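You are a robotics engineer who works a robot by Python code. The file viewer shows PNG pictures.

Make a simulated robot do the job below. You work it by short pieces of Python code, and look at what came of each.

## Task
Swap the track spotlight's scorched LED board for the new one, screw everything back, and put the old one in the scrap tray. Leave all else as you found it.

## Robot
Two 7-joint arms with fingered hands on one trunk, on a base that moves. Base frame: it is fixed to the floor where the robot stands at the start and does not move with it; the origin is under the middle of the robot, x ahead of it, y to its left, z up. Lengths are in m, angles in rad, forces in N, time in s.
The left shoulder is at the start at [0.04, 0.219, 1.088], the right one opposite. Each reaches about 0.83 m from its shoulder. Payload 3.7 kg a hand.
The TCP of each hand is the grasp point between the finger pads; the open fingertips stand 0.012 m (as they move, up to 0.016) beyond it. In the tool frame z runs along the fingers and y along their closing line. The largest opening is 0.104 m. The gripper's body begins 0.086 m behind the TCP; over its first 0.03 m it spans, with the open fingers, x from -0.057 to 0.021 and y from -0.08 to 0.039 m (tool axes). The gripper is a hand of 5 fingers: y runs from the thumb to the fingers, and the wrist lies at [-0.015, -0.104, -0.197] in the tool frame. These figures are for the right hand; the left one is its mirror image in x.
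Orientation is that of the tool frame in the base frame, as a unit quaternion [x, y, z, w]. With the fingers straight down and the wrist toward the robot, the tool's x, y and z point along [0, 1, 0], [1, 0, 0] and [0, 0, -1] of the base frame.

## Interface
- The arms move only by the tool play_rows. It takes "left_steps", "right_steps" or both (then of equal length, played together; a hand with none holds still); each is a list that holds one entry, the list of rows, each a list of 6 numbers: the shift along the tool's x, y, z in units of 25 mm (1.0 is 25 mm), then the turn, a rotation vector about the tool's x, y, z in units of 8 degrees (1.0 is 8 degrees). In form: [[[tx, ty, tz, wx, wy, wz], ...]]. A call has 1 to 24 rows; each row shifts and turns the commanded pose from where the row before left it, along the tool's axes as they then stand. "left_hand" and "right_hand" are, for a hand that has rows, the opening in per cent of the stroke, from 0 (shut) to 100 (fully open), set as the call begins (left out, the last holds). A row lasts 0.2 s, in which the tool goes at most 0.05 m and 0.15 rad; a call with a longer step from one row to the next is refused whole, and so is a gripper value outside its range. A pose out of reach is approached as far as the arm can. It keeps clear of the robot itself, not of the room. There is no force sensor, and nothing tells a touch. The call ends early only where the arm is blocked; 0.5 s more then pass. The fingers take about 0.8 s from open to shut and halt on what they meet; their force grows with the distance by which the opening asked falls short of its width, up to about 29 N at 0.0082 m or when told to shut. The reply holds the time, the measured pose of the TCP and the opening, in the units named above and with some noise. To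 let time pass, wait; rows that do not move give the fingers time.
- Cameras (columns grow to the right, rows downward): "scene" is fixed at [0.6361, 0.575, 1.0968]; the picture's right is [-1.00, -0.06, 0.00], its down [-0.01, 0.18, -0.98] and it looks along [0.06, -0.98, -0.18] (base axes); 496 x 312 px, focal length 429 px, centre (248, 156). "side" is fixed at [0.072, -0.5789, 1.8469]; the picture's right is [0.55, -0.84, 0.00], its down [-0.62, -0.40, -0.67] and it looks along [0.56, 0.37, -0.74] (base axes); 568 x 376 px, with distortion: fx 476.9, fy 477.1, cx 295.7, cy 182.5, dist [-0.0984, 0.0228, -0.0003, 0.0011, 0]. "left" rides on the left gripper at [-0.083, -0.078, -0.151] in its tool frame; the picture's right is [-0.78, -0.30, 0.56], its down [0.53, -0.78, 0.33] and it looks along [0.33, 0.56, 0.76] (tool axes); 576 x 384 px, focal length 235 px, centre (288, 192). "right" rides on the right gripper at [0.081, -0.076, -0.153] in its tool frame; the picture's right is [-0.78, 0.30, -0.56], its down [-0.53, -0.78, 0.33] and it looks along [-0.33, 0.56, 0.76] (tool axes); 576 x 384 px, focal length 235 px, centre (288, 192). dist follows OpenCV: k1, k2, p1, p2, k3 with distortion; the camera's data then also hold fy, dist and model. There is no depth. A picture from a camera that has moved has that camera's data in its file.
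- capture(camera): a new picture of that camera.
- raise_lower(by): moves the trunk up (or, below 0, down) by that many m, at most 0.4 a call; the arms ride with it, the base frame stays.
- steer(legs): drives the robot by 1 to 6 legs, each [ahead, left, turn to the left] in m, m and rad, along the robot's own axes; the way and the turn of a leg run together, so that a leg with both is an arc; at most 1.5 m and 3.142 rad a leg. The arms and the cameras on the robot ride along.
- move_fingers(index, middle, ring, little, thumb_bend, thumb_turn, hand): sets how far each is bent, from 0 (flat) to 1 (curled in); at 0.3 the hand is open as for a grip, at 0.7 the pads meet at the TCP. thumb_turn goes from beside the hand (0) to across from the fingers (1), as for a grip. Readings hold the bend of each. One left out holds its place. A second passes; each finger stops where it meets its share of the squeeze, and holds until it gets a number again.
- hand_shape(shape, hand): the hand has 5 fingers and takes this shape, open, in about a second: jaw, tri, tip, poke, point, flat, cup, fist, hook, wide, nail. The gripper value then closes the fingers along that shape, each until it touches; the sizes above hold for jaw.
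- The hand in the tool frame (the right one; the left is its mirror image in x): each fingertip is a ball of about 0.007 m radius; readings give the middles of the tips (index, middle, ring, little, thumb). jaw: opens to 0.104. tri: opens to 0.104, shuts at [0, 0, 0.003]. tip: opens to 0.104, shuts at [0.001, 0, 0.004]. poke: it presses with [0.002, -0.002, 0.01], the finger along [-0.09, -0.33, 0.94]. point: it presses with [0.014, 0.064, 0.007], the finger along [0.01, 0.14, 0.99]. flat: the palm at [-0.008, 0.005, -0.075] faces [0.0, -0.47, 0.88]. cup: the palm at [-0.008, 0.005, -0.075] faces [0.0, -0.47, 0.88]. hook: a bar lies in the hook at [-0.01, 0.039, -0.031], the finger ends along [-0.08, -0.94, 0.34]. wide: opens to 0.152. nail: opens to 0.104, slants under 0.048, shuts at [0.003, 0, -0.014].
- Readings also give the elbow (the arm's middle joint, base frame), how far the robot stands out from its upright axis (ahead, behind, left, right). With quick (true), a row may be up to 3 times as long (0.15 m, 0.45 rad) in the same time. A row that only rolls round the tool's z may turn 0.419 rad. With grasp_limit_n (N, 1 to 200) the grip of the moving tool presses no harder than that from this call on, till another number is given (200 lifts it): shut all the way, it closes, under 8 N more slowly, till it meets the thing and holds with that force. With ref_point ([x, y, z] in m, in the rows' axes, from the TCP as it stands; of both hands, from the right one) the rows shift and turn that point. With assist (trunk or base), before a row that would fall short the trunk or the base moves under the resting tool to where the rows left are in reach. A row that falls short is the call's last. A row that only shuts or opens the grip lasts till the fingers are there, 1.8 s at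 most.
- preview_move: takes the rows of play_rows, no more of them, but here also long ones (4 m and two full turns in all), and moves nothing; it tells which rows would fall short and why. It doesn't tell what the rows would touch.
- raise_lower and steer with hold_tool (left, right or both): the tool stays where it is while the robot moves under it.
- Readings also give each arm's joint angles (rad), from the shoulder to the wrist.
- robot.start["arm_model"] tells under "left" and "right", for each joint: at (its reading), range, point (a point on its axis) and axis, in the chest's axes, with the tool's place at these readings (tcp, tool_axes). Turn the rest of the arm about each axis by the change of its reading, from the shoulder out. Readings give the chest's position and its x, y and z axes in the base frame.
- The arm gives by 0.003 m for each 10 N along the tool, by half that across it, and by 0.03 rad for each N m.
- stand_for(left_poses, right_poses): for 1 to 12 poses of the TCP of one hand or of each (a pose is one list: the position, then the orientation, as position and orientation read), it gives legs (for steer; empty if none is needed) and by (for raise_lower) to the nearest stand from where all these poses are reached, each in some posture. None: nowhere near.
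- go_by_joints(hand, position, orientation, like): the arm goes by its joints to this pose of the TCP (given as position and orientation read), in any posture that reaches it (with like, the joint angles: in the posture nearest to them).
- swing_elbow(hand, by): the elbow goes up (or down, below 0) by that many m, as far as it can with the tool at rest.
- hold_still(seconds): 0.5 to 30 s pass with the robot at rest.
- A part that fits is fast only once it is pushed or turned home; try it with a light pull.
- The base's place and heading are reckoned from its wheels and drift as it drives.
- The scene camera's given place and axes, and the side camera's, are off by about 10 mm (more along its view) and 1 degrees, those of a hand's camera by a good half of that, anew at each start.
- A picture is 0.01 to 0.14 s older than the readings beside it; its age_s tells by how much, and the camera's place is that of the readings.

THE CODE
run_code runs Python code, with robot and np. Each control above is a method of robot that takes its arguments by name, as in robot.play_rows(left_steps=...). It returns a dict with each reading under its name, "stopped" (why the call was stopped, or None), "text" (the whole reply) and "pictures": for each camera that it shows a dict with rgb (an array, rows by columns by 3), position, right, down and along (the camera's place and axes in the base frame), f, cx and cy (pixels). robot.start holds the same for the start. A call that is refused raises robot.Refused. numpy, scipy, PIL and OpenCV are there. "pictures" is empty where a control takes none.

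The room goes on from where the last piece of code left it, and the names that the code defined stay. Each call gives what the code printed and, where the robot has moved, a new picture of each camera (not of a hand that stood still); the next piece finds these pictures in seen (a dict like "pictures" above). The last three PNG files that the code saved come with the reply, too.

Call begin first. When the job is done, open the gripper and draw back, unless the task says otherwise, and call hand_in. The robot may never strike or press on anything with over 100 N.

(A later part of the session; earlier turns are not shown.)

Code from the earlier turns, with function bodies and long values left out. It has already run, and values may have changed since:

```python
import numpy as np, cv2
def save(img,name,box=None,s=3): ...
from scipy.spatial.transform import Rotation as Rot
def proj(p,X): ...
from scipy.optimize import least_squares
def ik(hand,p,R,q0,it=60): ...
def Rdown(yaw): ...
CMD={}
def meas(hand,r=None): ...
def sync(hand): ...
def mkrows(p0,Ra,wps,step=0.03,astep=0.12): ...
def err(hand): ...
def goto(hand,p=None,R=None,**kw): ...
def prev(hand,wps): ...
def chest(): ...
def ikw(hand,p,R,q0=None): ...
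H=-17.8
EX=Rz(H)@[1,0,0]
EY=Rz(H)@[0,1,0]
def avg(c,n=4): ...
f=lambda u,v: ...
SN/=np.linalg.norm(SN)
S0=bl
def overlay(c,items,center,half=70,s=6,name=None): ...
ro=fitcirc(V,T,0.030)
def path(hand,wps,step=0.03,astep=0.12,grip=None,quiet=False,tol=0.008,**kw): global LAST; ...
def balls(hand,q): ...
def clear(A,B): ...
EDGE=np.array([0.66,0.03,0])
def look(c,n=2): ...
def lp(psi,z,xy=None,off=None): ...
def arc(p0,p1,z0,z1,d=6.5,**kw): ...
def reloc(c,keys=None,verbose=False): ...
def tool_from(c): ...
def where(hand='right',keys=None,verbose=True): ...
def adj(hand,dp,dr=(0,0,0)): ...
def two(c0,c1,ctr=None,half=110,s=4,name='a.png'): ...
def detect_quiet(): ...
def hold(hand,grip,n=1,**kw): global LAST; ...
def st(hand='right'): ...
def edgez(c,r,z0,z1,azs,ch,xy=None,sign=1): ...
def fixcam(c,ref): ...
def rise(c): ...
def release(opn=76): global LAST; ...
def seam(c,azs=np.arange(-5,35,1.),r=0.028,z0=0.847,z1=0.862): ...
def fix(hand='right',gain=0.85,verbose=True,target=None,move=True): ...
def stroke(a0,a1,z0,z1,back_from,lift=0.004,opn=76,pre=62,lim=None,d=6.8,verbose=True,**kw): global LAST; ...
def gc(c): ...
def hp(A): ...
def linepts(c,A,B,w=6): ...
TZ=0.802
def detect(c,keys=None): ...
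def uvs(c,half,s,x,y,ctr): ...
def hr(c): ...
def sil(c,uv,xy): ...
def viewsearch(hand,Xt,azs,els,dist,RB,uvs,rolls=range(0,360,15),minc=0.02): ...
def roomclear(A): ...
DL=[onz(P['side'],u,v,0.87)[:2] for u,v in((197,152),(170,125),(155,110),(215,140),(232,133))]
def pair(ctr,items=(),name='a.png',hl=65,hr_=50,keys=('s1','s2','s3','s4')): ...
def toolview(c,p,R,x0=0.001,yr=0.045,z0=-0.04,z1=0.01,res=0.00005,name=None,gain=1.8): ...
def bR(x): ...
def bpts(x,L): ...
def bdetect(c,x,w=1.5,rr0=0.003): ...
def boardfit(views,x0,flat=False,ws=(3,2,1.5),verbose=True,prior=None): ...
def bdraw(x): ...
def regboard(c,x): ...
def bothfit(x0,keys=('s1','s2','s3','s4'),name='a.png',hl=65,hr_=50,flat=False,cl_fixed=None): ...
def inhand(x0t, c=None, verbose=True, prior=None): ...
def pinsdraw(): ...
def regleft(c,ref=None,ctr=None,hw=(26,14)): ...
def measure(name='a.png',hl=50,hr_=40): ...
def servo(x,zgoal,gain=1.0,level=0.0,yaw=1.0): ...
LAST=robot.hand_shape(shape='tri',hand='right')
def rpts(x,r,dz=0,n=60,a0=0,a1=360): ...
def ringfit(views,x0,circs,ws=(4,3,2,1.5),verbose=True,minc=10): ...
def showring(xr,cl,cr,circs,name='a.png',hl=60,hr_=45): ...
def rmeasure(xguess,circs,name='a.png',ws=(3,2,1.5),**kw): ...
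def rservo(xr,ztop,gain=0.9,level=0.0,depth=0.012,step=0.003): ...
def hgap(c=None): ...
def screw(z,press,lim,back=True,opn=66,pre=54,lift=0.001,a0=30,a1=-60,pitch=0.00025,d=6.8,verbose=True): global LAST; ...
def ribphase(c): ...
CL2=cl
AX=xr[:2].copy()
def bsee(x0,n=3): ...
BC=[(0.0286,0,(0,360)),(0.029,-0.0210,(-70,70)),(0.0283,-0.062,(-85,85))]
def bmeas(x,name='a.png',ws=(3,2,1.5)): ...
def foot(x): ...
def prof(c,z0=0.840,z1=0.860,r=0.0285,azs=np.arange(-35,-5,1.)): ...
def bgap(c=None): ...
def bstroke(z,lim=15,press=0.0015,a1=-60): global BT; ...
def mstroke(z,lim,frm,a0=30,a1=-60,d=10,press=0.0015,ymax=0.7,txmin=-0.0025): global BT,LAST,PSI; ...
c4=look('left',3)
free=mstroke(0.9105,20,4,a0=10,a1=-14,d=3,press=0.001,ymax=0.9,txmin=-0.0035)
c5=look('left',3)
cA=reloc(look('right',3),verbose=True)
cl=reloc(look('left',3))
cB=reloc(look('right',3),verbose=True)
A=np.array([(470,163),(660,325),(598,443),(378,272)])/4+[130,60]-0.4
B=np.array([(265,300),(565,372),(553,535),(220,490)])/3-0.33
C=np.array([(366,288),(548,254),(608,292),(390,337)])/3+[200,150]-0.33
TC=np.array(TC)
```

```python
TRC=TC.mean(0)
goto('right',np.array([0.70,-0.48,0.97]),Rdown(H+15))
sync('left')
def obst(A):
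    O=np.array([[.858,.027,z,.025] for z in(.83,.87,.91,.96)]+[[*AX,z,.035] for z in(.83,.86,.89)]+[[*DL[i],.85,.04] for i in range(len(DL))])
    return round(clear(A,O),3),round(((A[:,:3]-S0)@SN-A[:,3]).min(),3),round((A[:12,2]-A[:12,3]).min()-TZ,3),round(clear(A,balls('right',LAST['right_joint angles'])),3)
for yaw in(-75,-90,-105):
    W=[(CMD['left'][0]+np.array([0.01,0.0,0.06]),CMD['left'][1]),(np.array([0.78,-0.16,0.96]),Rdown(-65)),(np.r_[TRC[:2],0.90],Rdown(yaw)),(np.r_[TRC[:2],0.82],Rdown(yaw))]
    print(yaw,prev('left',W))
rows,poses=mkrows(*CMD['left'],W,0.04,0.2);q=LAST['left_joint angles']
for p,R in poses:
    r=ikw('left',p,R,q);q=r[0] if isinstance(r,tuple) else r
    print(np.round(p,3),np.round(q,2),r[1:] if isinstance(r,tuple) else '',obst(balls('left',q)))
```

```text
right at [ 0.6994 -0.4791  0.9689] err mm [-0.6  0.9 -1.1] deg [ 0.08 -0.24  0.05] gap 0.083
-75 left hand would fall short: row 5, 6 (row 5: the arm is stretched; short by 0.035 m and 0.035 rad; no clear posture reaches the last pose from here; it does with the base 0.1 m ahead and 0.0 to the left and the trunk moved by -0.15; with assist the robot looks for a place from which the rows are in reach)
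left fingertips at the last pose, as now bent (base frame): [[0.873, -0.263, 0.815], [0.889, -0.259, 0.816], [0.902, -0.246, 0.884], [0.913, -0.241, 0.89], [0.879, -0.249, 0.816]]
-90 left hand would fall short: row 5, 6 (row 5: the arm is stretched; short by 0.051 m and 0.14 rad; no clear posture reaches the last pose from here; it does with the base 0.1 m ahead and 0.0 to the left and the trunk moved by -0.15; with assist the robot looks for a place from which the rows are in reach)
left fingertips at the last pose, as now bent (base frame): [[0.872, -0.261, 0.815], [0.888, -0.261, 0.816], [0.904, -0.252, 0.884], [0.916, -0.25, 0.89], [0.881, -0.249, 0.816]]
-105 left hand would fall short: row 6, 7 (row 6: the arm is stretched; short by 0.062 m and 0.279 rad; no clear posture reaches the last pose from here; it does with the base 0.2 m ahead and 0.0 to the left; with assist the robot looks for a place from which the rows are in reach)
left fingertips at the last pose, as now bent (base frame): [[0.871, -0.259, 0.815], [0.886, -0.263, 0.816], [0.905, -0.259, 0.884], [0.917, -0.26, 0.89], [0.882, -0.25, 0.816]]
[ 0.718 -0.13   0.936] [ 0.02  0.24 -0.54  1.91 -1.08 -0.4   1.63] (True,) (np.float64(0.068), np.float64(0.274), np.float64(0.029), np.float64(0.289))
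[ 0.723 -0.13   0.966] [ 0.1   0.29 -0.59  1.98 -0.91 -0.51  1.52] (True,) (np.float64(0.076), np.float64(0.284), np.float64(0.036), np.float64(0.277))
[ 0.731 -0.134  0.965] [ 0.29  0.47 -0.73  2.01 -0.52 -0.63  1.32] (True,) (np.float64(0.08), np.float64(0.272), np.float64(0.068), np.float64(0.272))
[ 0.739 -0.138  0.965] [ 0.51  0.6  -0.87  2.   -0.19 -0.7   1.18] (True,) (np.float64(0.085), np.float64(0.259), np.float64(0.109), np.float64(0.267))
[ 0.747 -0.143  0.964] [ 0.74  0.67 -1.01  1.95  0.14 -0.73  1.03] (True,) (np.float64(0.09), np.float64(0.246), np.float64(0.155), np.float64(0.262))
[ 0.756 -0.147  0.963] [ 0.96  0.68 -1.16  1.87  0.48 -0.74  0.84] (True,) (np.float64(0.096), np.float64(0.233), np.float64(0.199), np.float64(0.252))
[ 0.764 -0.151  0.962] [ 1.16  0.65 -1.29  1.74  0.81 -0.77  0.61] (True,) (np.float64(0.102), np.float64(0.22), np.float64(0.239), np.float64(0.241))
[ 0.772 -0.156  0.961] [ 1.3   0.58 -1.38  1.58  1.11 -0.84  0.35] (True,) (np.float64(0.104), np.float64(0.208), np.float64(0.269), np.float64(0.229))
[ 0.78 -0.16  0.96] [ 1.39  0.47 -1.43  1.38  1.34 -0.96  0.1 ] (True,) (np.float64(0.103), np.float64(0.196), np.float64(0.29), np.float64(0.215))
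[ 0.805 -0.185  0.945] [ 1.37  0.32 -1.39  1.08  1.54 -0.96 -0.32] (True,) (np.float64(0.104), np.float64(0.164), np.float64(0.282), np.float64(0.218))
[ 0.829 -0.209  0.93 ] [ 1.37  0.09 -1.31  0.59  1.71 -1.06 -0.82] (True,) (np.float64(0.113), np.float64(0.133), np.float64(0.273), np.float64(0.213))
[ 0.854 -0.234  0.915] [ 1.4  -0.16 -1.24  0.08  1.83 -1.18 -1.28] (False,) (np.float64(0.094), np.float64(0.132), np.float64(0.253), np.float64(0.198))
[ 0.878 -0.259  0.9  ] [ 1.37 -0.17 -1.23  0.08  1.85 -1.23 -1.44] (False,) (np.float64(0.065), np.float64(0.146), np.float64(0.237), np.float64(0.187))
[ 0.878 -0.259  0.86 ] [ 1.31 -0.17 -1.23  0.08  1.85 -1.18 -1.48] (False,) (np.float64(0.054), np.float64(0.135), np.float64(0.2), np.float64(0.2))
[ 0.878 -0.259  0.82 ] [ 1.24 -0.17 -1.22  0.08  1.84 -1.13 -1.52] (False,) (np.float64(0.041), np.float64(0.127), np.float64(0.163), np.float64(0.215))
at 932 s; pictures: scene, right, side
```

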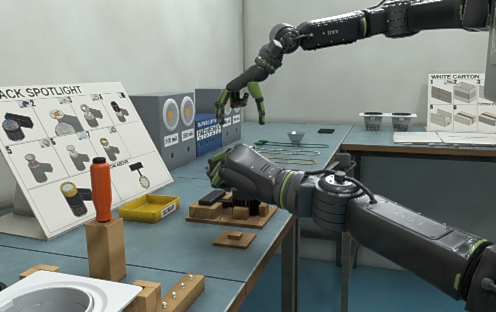

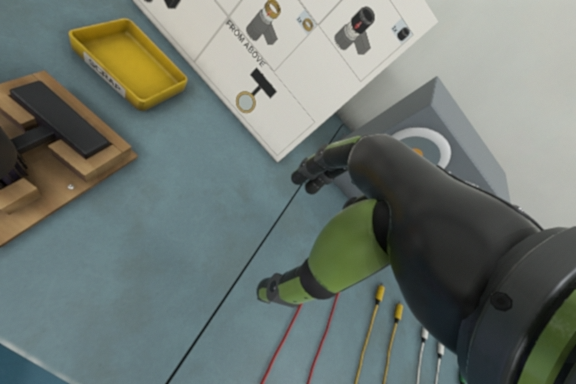

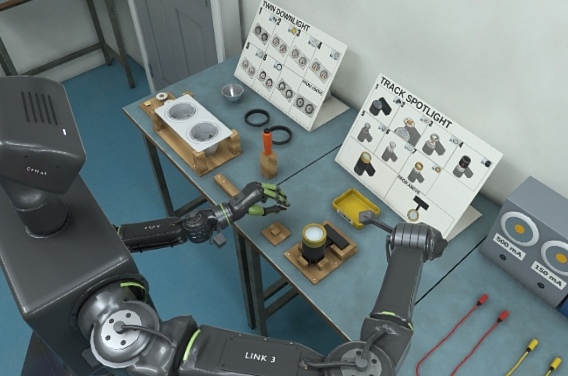

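```python
print({k:LAST[k] for k in['trunk travel left (down, up)','robot x, y, heading','stands out','chest position']},EDGE,EX,EY)
print('edge dist',(EDGE[:2]-np.array(LAST['robot x, y, heading'][:2]))@EX[:2])
c_,C_=chest()
q0=np.array([1.3,0.3,-1.39,1.0,1.54,-0.96,-0.3])
for dz in(0,-0.06,-0.12):
  for dx in(0,0.04,0.08):
    out=[]
    for yaw in(-45,-60,-75,-90):
      for tilt in(0,12):
        R=Rdown(yaw);ax=np.cross([0,0,-1],[0.8,-0.6,0]);R=Rot.from_rotvec(ax*np.radians(tilt)).as_matrix()@R
        q,ok=ik('left',C_.T@(np.r_[TRC[:2],0.818]-c_-np.array([0,0,dz])-dx*EX),C_.T@R,q0,150)
        out.append('%d/%d:%s'%(yaw,tilt,'%.2f'%q[3] if ok else '--'))
    print(dz,dx,*out)
```

```text
{'trunk travel left (down, up)': [-0.438, 0.033], 'robot x, y, heading': [0.211, -0.0189, -0.31], 'stands out': [0.681, 0.316, 0.339, 0.531], 'chest position': [0.2117, -0.0206, 1.2008]} [0.66 0.03 0.  ] [ 0.9521 -0.3057  0.    ] [0.3057 0.9521 0.    ]
edge dist 0.4125575969285245
0 0 -45/0:-- -45/12:0.28 -60/0:-- -60/12:-- -75/0:-- -75/12:-- -90/0:-- -90/12:--
0 0.04 -45/0:0.48 -45/12:0.83 -60/0:-- -60/12:0.73 -75/0:-- -75/12:0.51 -90/0:-- -90/12:--
0 0.08 -45/0:0.90 -45/12:1.11 -60/0:0.80 -60/12:1.04 -75/0:0.60 -75/12:0.92 -90/0:-- -90/12:0.73
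-0.06 0 -45/0:-- -45/12:0.64 -60/0:-- -60/12:0.46 -75/0:-- -75/12:-- -90/0:-- -90/12:--
-0.06 0.04 -45/0:0.70 -45/12:1.00 -60/0:0.55 -60/12:0.91 -75/0:-- -75/12:0.75 -90/0:-- -90/12:0.44
-0.06 0.08 -45/0:1.04 -45/12:1.25 -60/0:0.95 -60/12:1.18 -75/0:0.79 -75/12:1.07 -90/0:0.49 -90/12:0.91
-0.12 0 -45/0:-- -45/12:0.78 -60/0:-- -60/12:0.65 -75/0:-- -75/12:0.31 -90/0:-- -90/12:--
-0.12 0.04 -45/0:0.81 -45/12:1.10 -60/0:0.68 -60/12:1.01 -75/0:0.38 -75/12:0.87 -90/0:-- -90/12:0.62
-0.12 0.08 -45/0:1.12 -45/12:1.33 -60/0:1.03 -60/12:1.27 -75/0:0.89 -75/12:1.16 -90/0:0.64 -90/12:1.00
at 932 s; pictures: none, as the robot has not moved
```

```python
RT=Rot.from_rotvec(np.cross([0,0,-1],[0.5,-0.866,0])*np.radians(14)).as_matrix()@Rdown(-60);print(np.round(RT,2))
W=[(CMD['left'][0]+np.array([0.01,0.0,0.06]),CMD['left'][1]),(np.array([0.78,-0.16,0.96]),RT)]
ok=path('left',W,step=0.02,astep=0.08);st('left')
if ok:
    LAST=robot.raise_lower(by=-0.12,hold_tool='both');print(LAST['stopped'],err('left'),err('right'),LAST['chest position'],LAST['left_elbow'],LAST['right_elbow'])
    sync('left');sync('right')
    W=[(np.r_[TRC[:2],0.90],RT),(np.r_[TRC[:2],0.818],RT)];print(prev('left',W))
    rows,poses=mkrows(*CMD['left'],W,0.04,0.2);q=LAST['left_joint angles']
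    for p,R in poses:
        q,o=ikw('left',p,R,q);print(np.round(p,3),np.round(q,2),o,[float(v) for v in obst(balls('left',q))])
cl=look('left',3);overlay(cl,[],meas('left')[0],50,9,'a.png');
```

```text
[[ 0.87  0.49  0.12]
 [ 0.5  -0.84 -0.21]
 [ 0.    0.24 -0.97]]
left at [ 0.7804 -0.1579  0.9581] err mm [ 0.4  2.1 -1.9] deg [ 0.26 -0.2   0.15] gap 0.0
gap 0.0 tips [[-9.5, 5.1, 4.7], [8.7, 4.6, 3.0], [25.1, -4.5, -65.2], [-0.4, -7.7, 3.1]] err [ 0.4  2.1 -1.9] [ 0.26 -0.2   0.15]
None (array([ 0.7,  2.9, -0.2]), array([ 0.2469, -0.2073,  0.1828])) (array([-1.1,  1. , -0.3]), array([-0.004 , -0.162 , -0.1168])) [0.2134, -0.0207, 1.0796] [0.6252, 0.2542, 1.0695] [0.3003, -0.5301, 1.1382]
every row is in reach
left fingertips at the last pose, as now bent (base frame): [[0.872, -0.27, 0.814], [0.889, -0.26, 0.814], [0.89, -0.23, 0.879], [0.899, -0.221, 0.884], [0.875, -0.254, 0.812]]
[ 0.805 -0.183  0.945] [ 1.49  0.51 -1.34  1.46  1.27 -0.88  0.26] True [0.103, 0.168, 0.199, 0.219]
[ 0.829 -0.208  0.93 ] [ 1.47  0.4  -1.35  1.27  1.3  -0.84  0.16] True [0.103, 0.134, 0.193, 0.205]
[ 0.854 -0.233  0.915] [ 1.46  0.28 -1.34  1.05  1.36 -0.8   0.02] True [0.092, 0.1, 0.188, 0.195]
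[ 0.878 -0.259  0.9  ] [ 1.45  0.12 -1.3   0.75  1.45 -0.77 -0.19] True [0.089, 0.065, 0.185, 0.191]
[ 0.878 -0.259  0.873] [ 1.41  0.11 -1.31  0.73  1.44 -0.73 -0.21] True [0.077, 0.052, 0.171, 0.202]
[ 0.878 -0.259  0.845] [ 1.36  0.1  -1.31  0.71  1.44 -0.69 -0.25] True [0.064, 0.038, 0.157, 0.216]
[ 0.878 -0.259  0.818] [ 1.32  0.08 -1.31  0.66  1.46 -0.65 -0.3 ] True [0.045, 0.025, 0.13, 0.232]
at 939 s; pictures: scene, left, side, a.png
```

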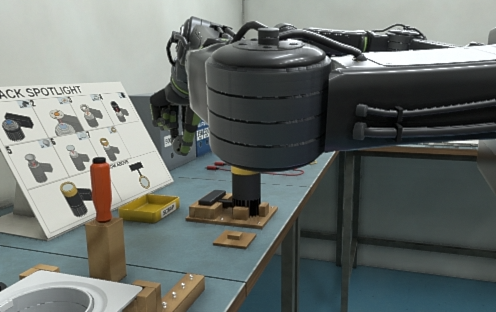

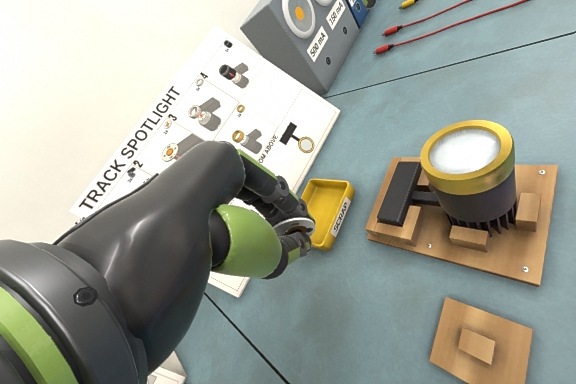

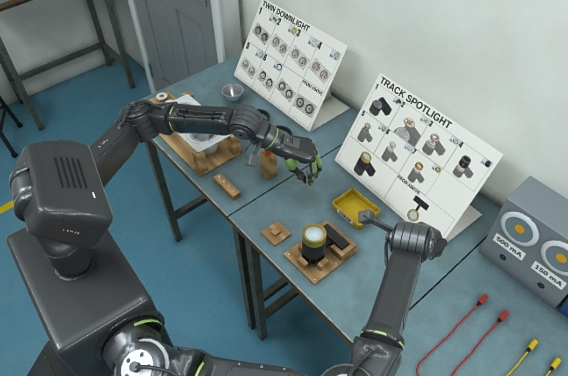

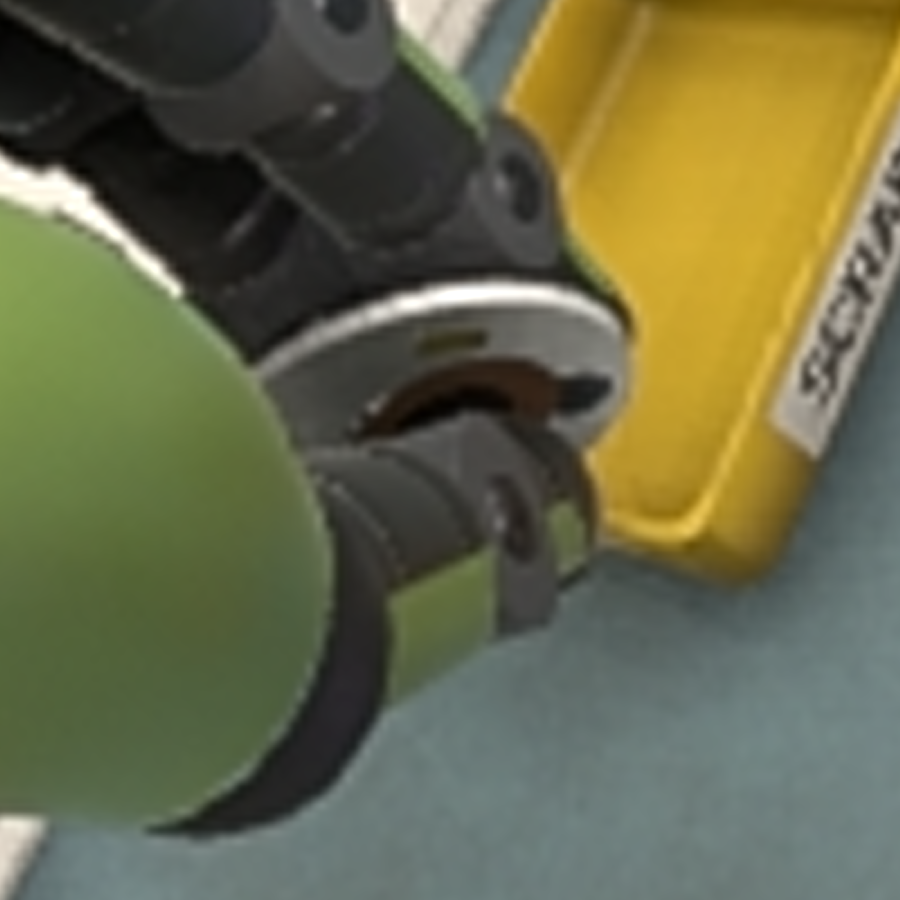

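```python
DP=TRC[:2]+np.array([0.001,-0.004])
ok=path('left',[(np.r_[DP,0.90],RT),(np.r_[DP,0.855],RT)],step=0.015);st('left')
cl=look('left',3);cr=look('right',3);cs=avg('scene',3)
p=meas('left')[0];rim=np.vstack([np.linspace(TC[i],TC[(i+1)%4],15) for i in range(4)])
save(np.hstack([overlay(cl,[rim,p],p-[0,0,.015],100,4.5),overlay(cr,[rim,p],p-[0,0,.015],75,6)]),'a.png',s=1)
save(cs,'b.png',(100,150,220,240),8)
```

```text
left at [ 0.8793 -0.2624  0.8529] err mm [ 0.1  0.5 -2.1] deg [-0.17  0.03  0.13] gap 0.0
gap 0.0 tips [[-8.2, 5.0, 4.2], [9.0, 5.1, 3.9], [25.1, -4.5, -65.2], [-0.4, -7.7, 3.1]] err [ 0.1  0.5 -2.1] [-0.17  0.03  0.13]
at 943 s; pictures: scene, left, side, a.png, b.png
```

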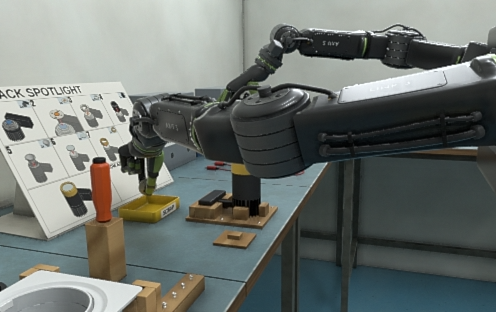

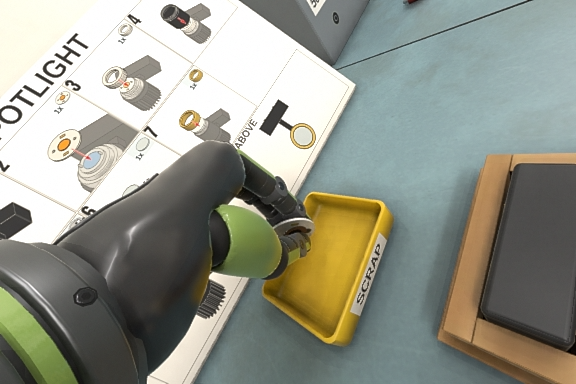

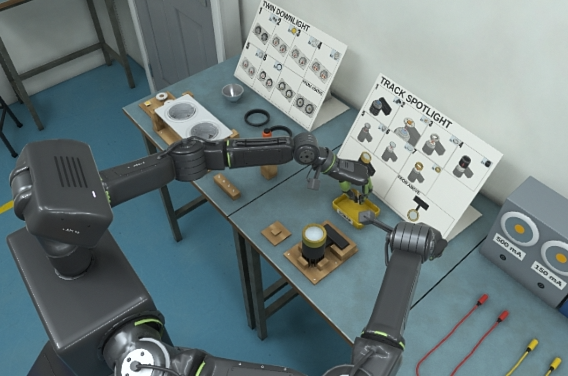

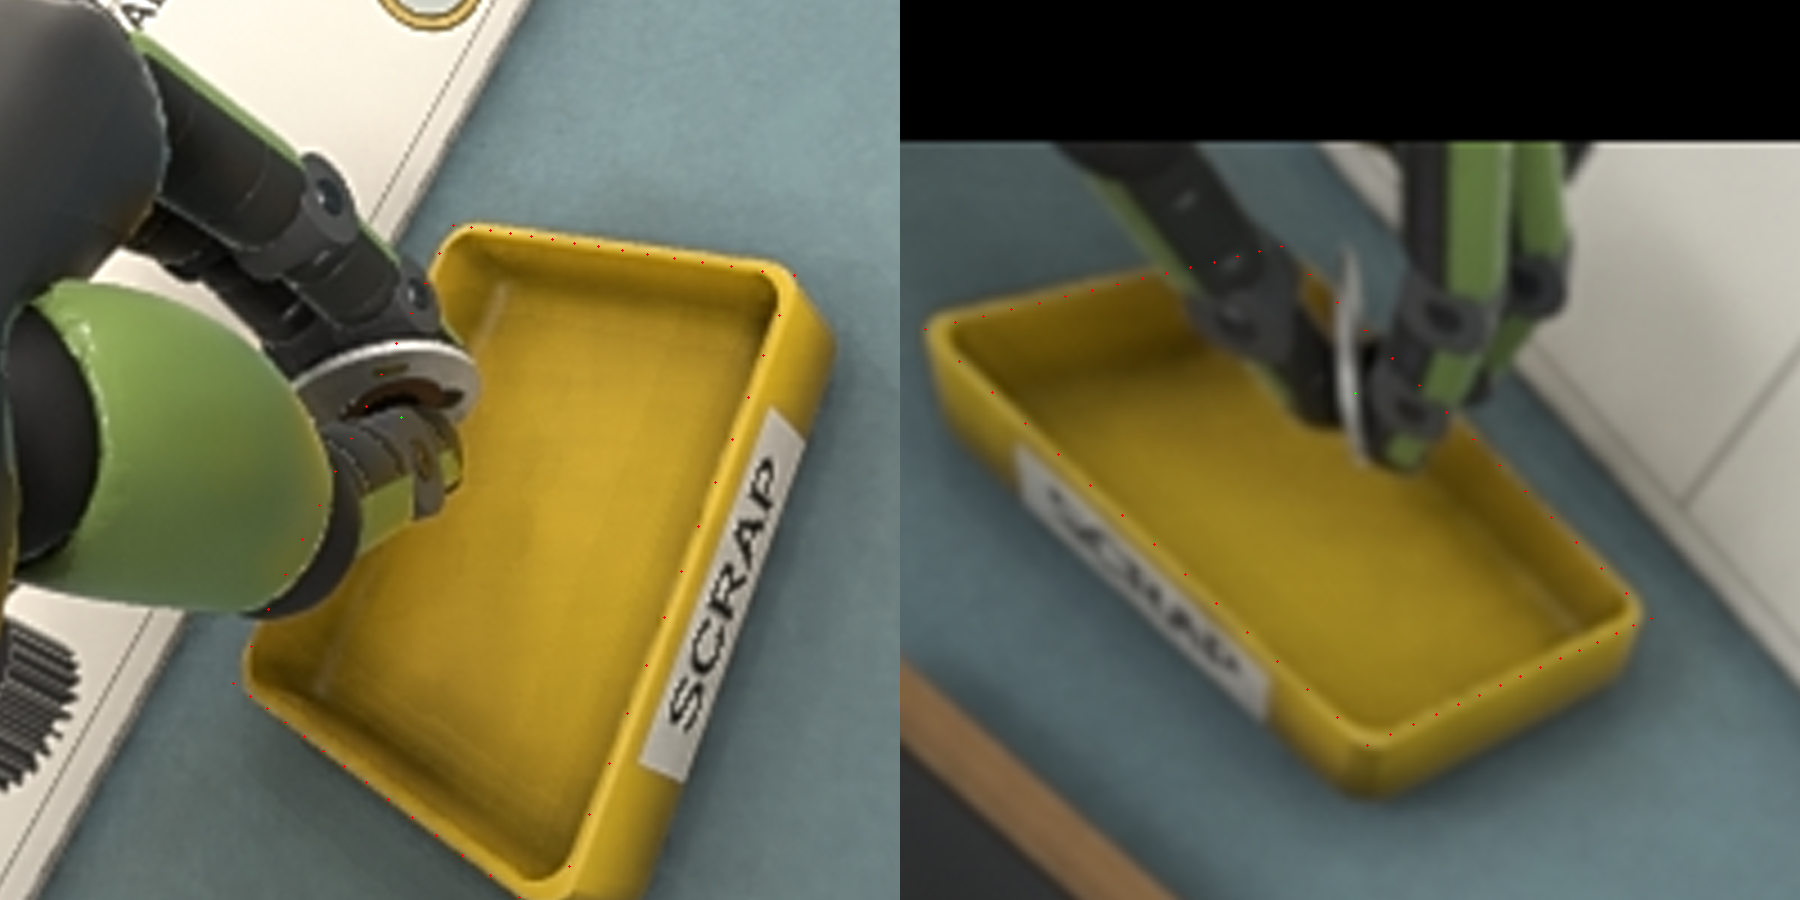

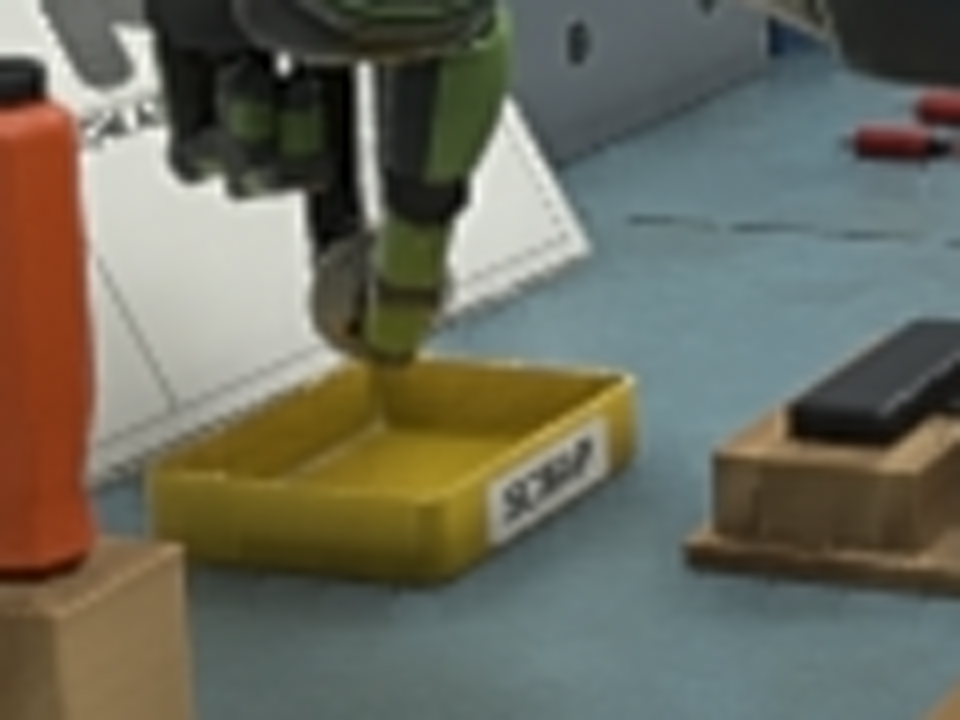

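```python
adj('left',[0,0,-2])
ok=path('left',[(np.r_[DP,0.828],RT)],step=0.008)
e=err('left');adj('left',e[0]*0.7)
ok=path('left',[(np.r_[DP,0.8185],RT)],step=0.003);st('left')
c0=look('right',2)
hold('left',12,3);c1=look('right',2)
hold('left',28,3);c2=look('right',2)
cl=look('left',2);p=meas('left')[0]
save(np.hstack([overlay(c,[],np.r_[TRC[:2],0.82],70,4.2) for c in(c0,c1,c2)]),'a.png',s=1)
overlay(cl,[],p,100,4.5,'b.png');
```

```text
left at [ 0.879  -0.2625  0.8285] err mm [-0.2  0.4  0.5] deg [-0.17  0.03  0.13] gap 0.0
left at [ 0.8795 -0.2629  0.8182] err mm [ 0.3 -0.  -0.3] deg [-0.17  0.03  0.13] gap 0.0
gap 0.0 tips [[-8.0, 5.6, 4.8], [9.0, 5.1, 3.9], [25.1, -4.5, -65.2], [-0.4, -7.7, 3.1]] err [ 0.3 -0.  -0.3] [-0.17  0.03  0.13]
gap 0.013 tips [[-8.7, 13.2, 4.4], [9.0, 13.8, 4.3], [25.0, -8.6, -55.2], [0.1, -14.2, 3.7]] err [ 1.2 -1.3  1.9] [-0.17  0.03  0.13] None
gap 0.0295 tips [[-8.8, 20.8, 3.9], [8.5, 22.1, 4.4], [25.1, -7.8, -55.6], [-1.6, -25.2, 3.0]] err [ 0.6 -0.2  4.2] [-0.17  0.03  0.13] None
at 948 s; pictures: scene, left, side, a.png, b.png
```

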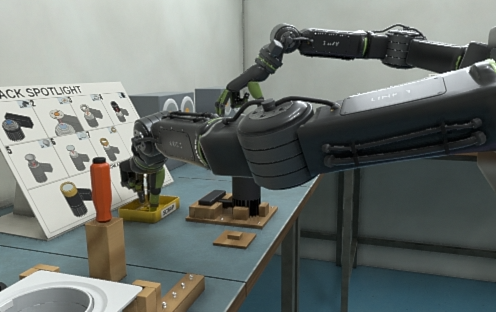

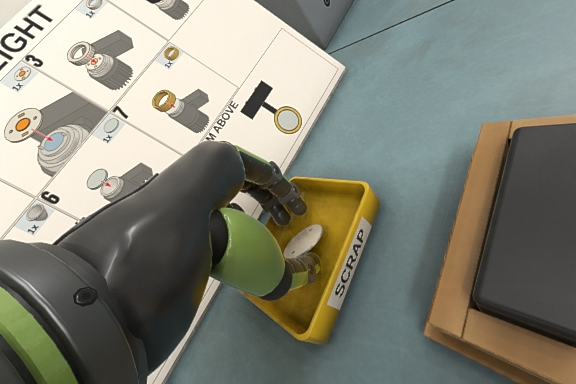

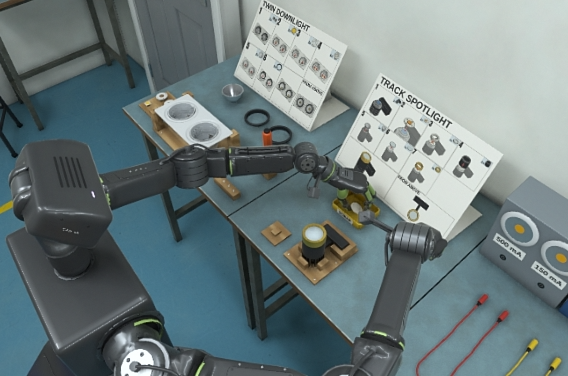

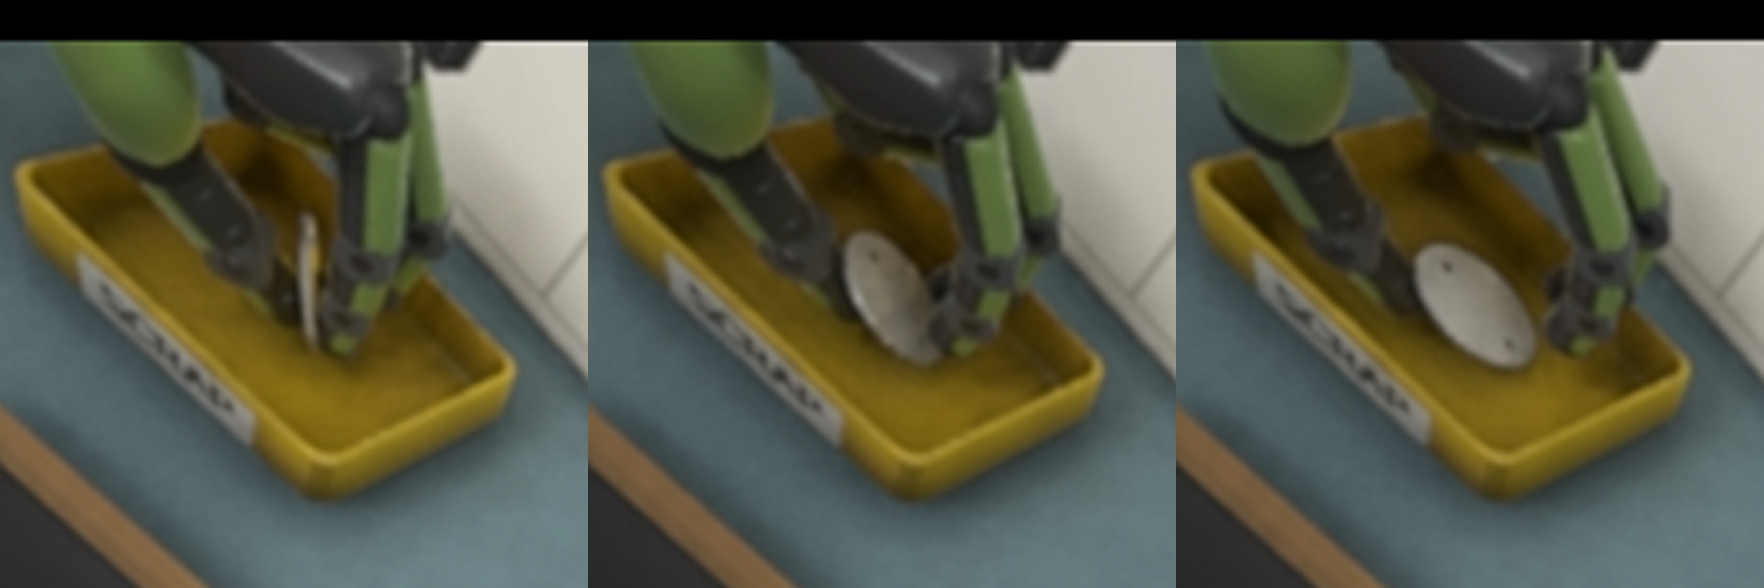

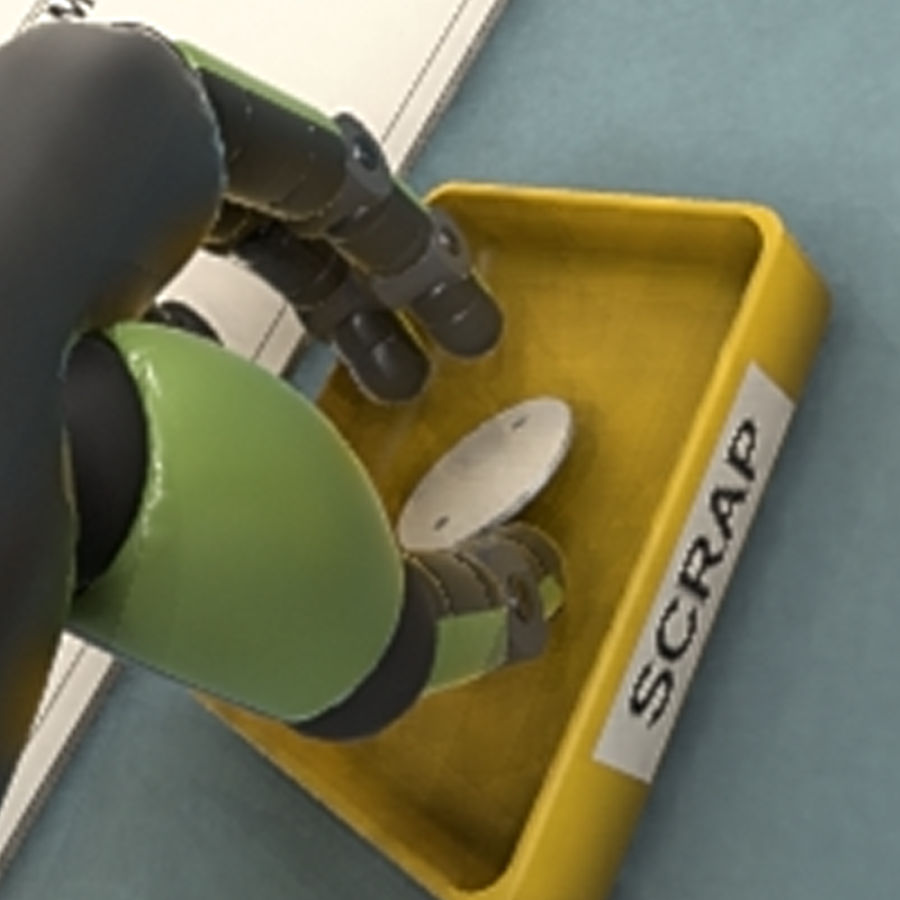

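```python
p,R=CMD['left'];bk=np.array([-0.3,0.95,0])
path('left',[(p+[0,0,0.005],R),(p+bk*0.008+[0,0,0.010],R),(p+bk*0.016+[0,0,0.022],R)],step=0.003);st('left')
c0=look('right',2)
path('left',[(p+bk*0.02+[0,0,0.07],R)],step=0.012)
c1=look('right',2);cl=look('left',2)
save(np.hstack([overlay(c,[rim],np.r_[TRC[:2],0.82],70,6) for c in(c0,c1)]),'a.png',s=1)
overlay(cl,[rim],np.r_[TRC[:2],0.815],85,5,'b.png');
```

```text
left at [ 0.8755 -0.2478  0.8406] err mm [ 1.1 -0.1  0.1] deg [-0.17  0.03  0.13] gap 0.0264
gap 0.0264 tips [[-8.8, 20.8, 3.9], [8.5, 22.1, 4.4], [25.1, -7.8, -55.6], [1.4, -22.6, 4.4]] err [ 1.1 -0.1  0.1] [-0.17  0.03  0.13]
left at [ 0.8732 -0.2445  0.8891] err mm [ 0.  -0.6  0.6] deg [-0.17  0.03  0.13] gap 0.0264
at 953 s; pictures: scene, left, side, a.png, b.png
```

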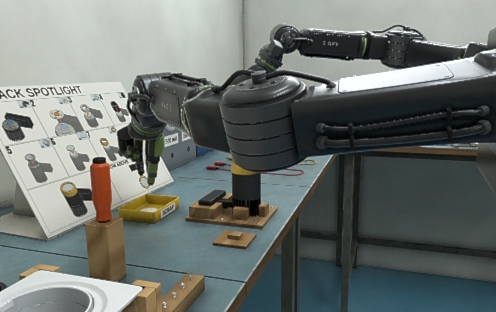

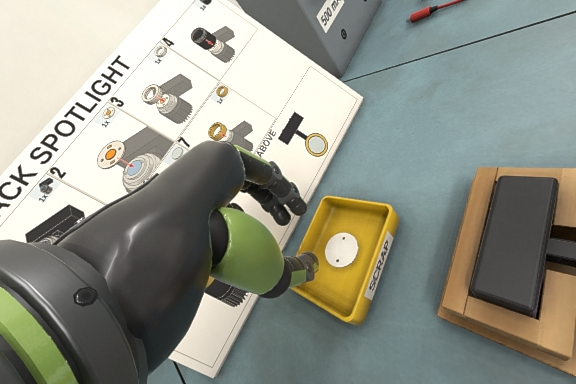

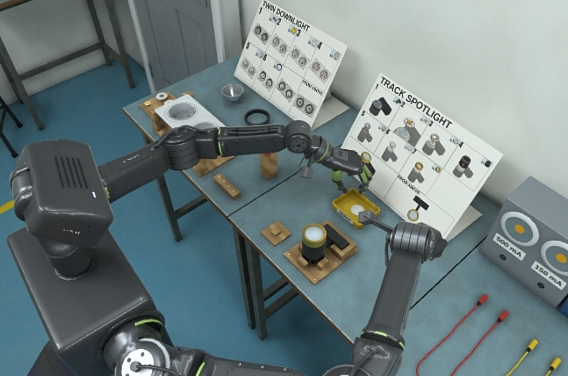

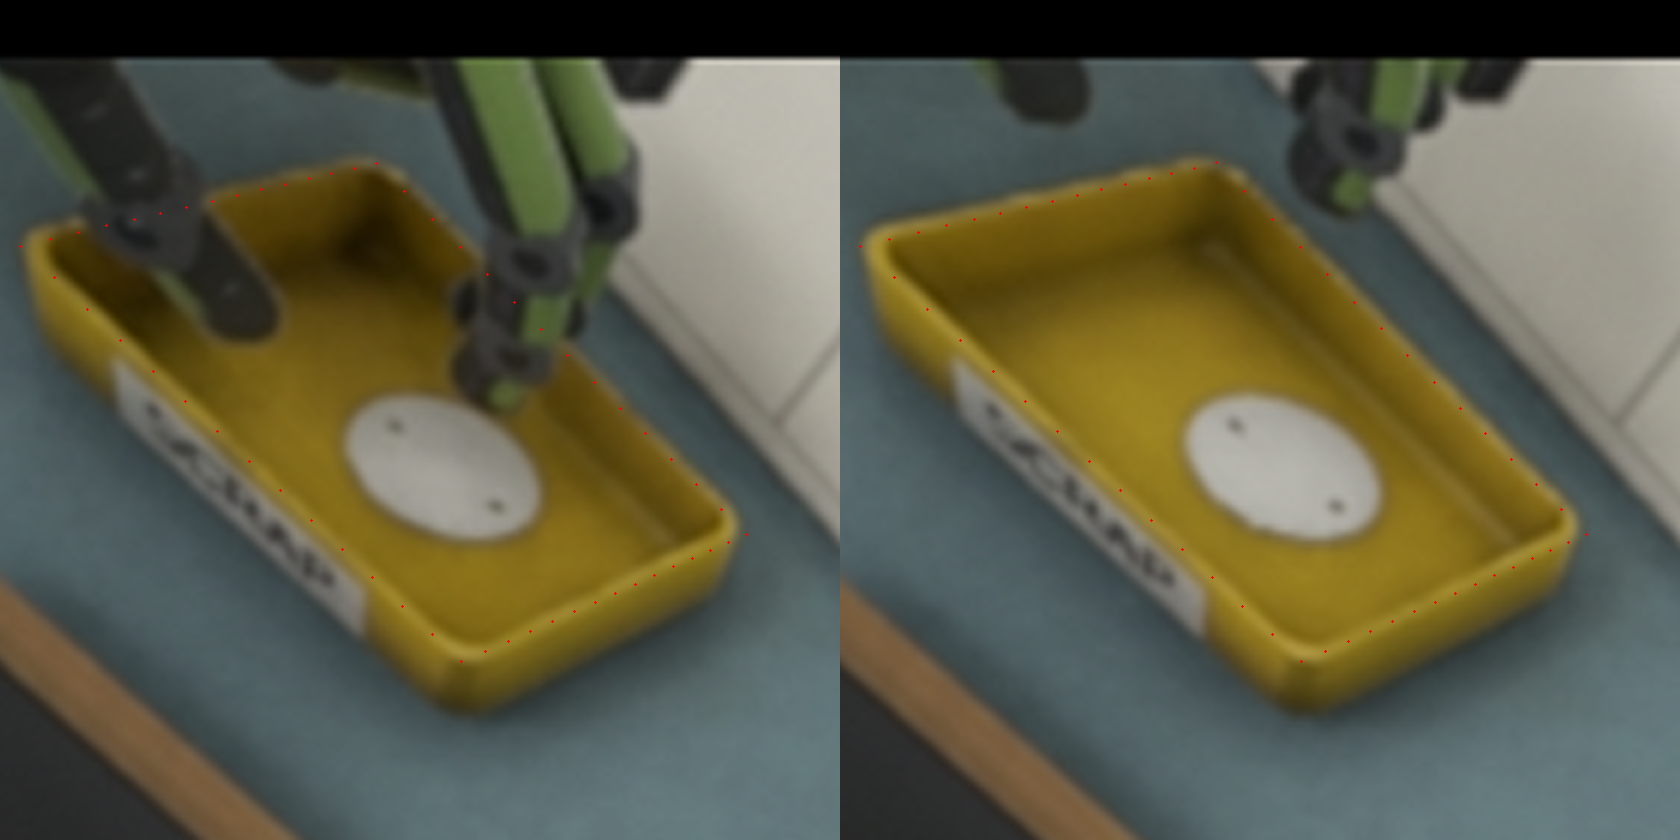

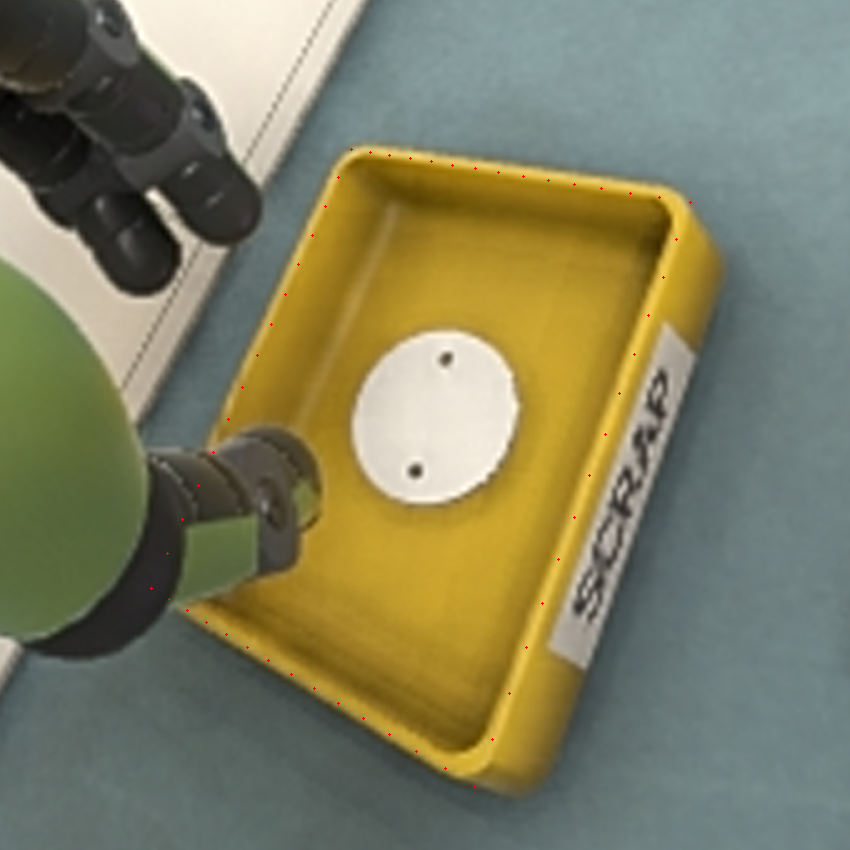

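```python
path('left',[(np.array([0.77,-0.14,0.98]),RT)],step=0.02)
hold('left',100,3,grasp_limit_n=200);hold('right',100,2,grasp_limit_n=200)
cl=look('left',2)
LAST=robot.raise_lower(by=0.12);print(LAST['stopped']);sync('left');sync('right')
Wl=[(np.array([0.70,0.08,1.13]),Rdown(H-20))];Wr=[(np.array([0.58,-0.52,1.10]),Rdown(H+10))]
print(prev('left',Wl));print(prev('right',Wr))
path('left',Wl);path('right',Wr)
LAST=robot.hold_still(seconds=1.5)
s1=avg('side',3);s2=avg('scene',3);P0=robot.start['pictures']
save(np.hstack([P0['side']['rgb'][0:376,110:568],s1['rgb'][0:376,110:568]]),'a.png',s=2)
save(np.hstack([P0['scene']['rgb'][60:312,0:400],s2['rgb'][60:312,0:400]]),'b.png',s=2.3)
save(cl,'c.png',(250,60,576,384),3)
```

```text
left at [ 0.7707 -0.1415  0.9796] err mm [ 0.7 -1.5 -0.4] deg [-0.17  0.03  0.13] gap 0.0264
gap 0.0988 tips [[-8.8, 58.1, 3.4], [9.2, 59.0, 4.0], [25.1, -7.8, -55.6], [0.8, -59.0, 2.5]] err [ 0.6 -1.6 -0.4] [-0.17  0.03  0.13] None
gap 0.0961 tips [[7.6, 57.9, 2.4], [-9.0, 59.1, 3.5], [-25.6, -7.1, -56.1], [-0.1, -58.6, 2.8]] err [-0.1 -0.3 -1.1] [-0.08  0.08  0.08] None
None
every row is in reach
left fingertips at the last pose, as now bent (base frame): [[0.741, 0.038, 1.128], [0.752, 0.052, 1.127], [0.709, 0.106, 1.186], [0.717, 0.115, 1.193], [0.654, 0.117, 1.129]]
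every row is in reach
right fingertips at the last pose, as now bent (base frame): [[0.638, -0.519, 1.098], [0.637, -0.536, 1.097], [0.569, -0.543, 1.157], [0.567, -0.554, 1.163], [0.521, -0.511, 1.099]]
left at [0.6998 0.0818 1.1322] err mm [-0.2  1.8  2.2] deg [-0.05 -0.15 -0.35] gap 0.0988
right at [ 0.5807 -0.5189  1.102 ] err mm [0.7 1.1 2. ] deg [ 0.24 -0.1   0.1 ] gap 0.0961
at 970 s; pictures: scene, right, left, side, a.png, b.png, c.png
```

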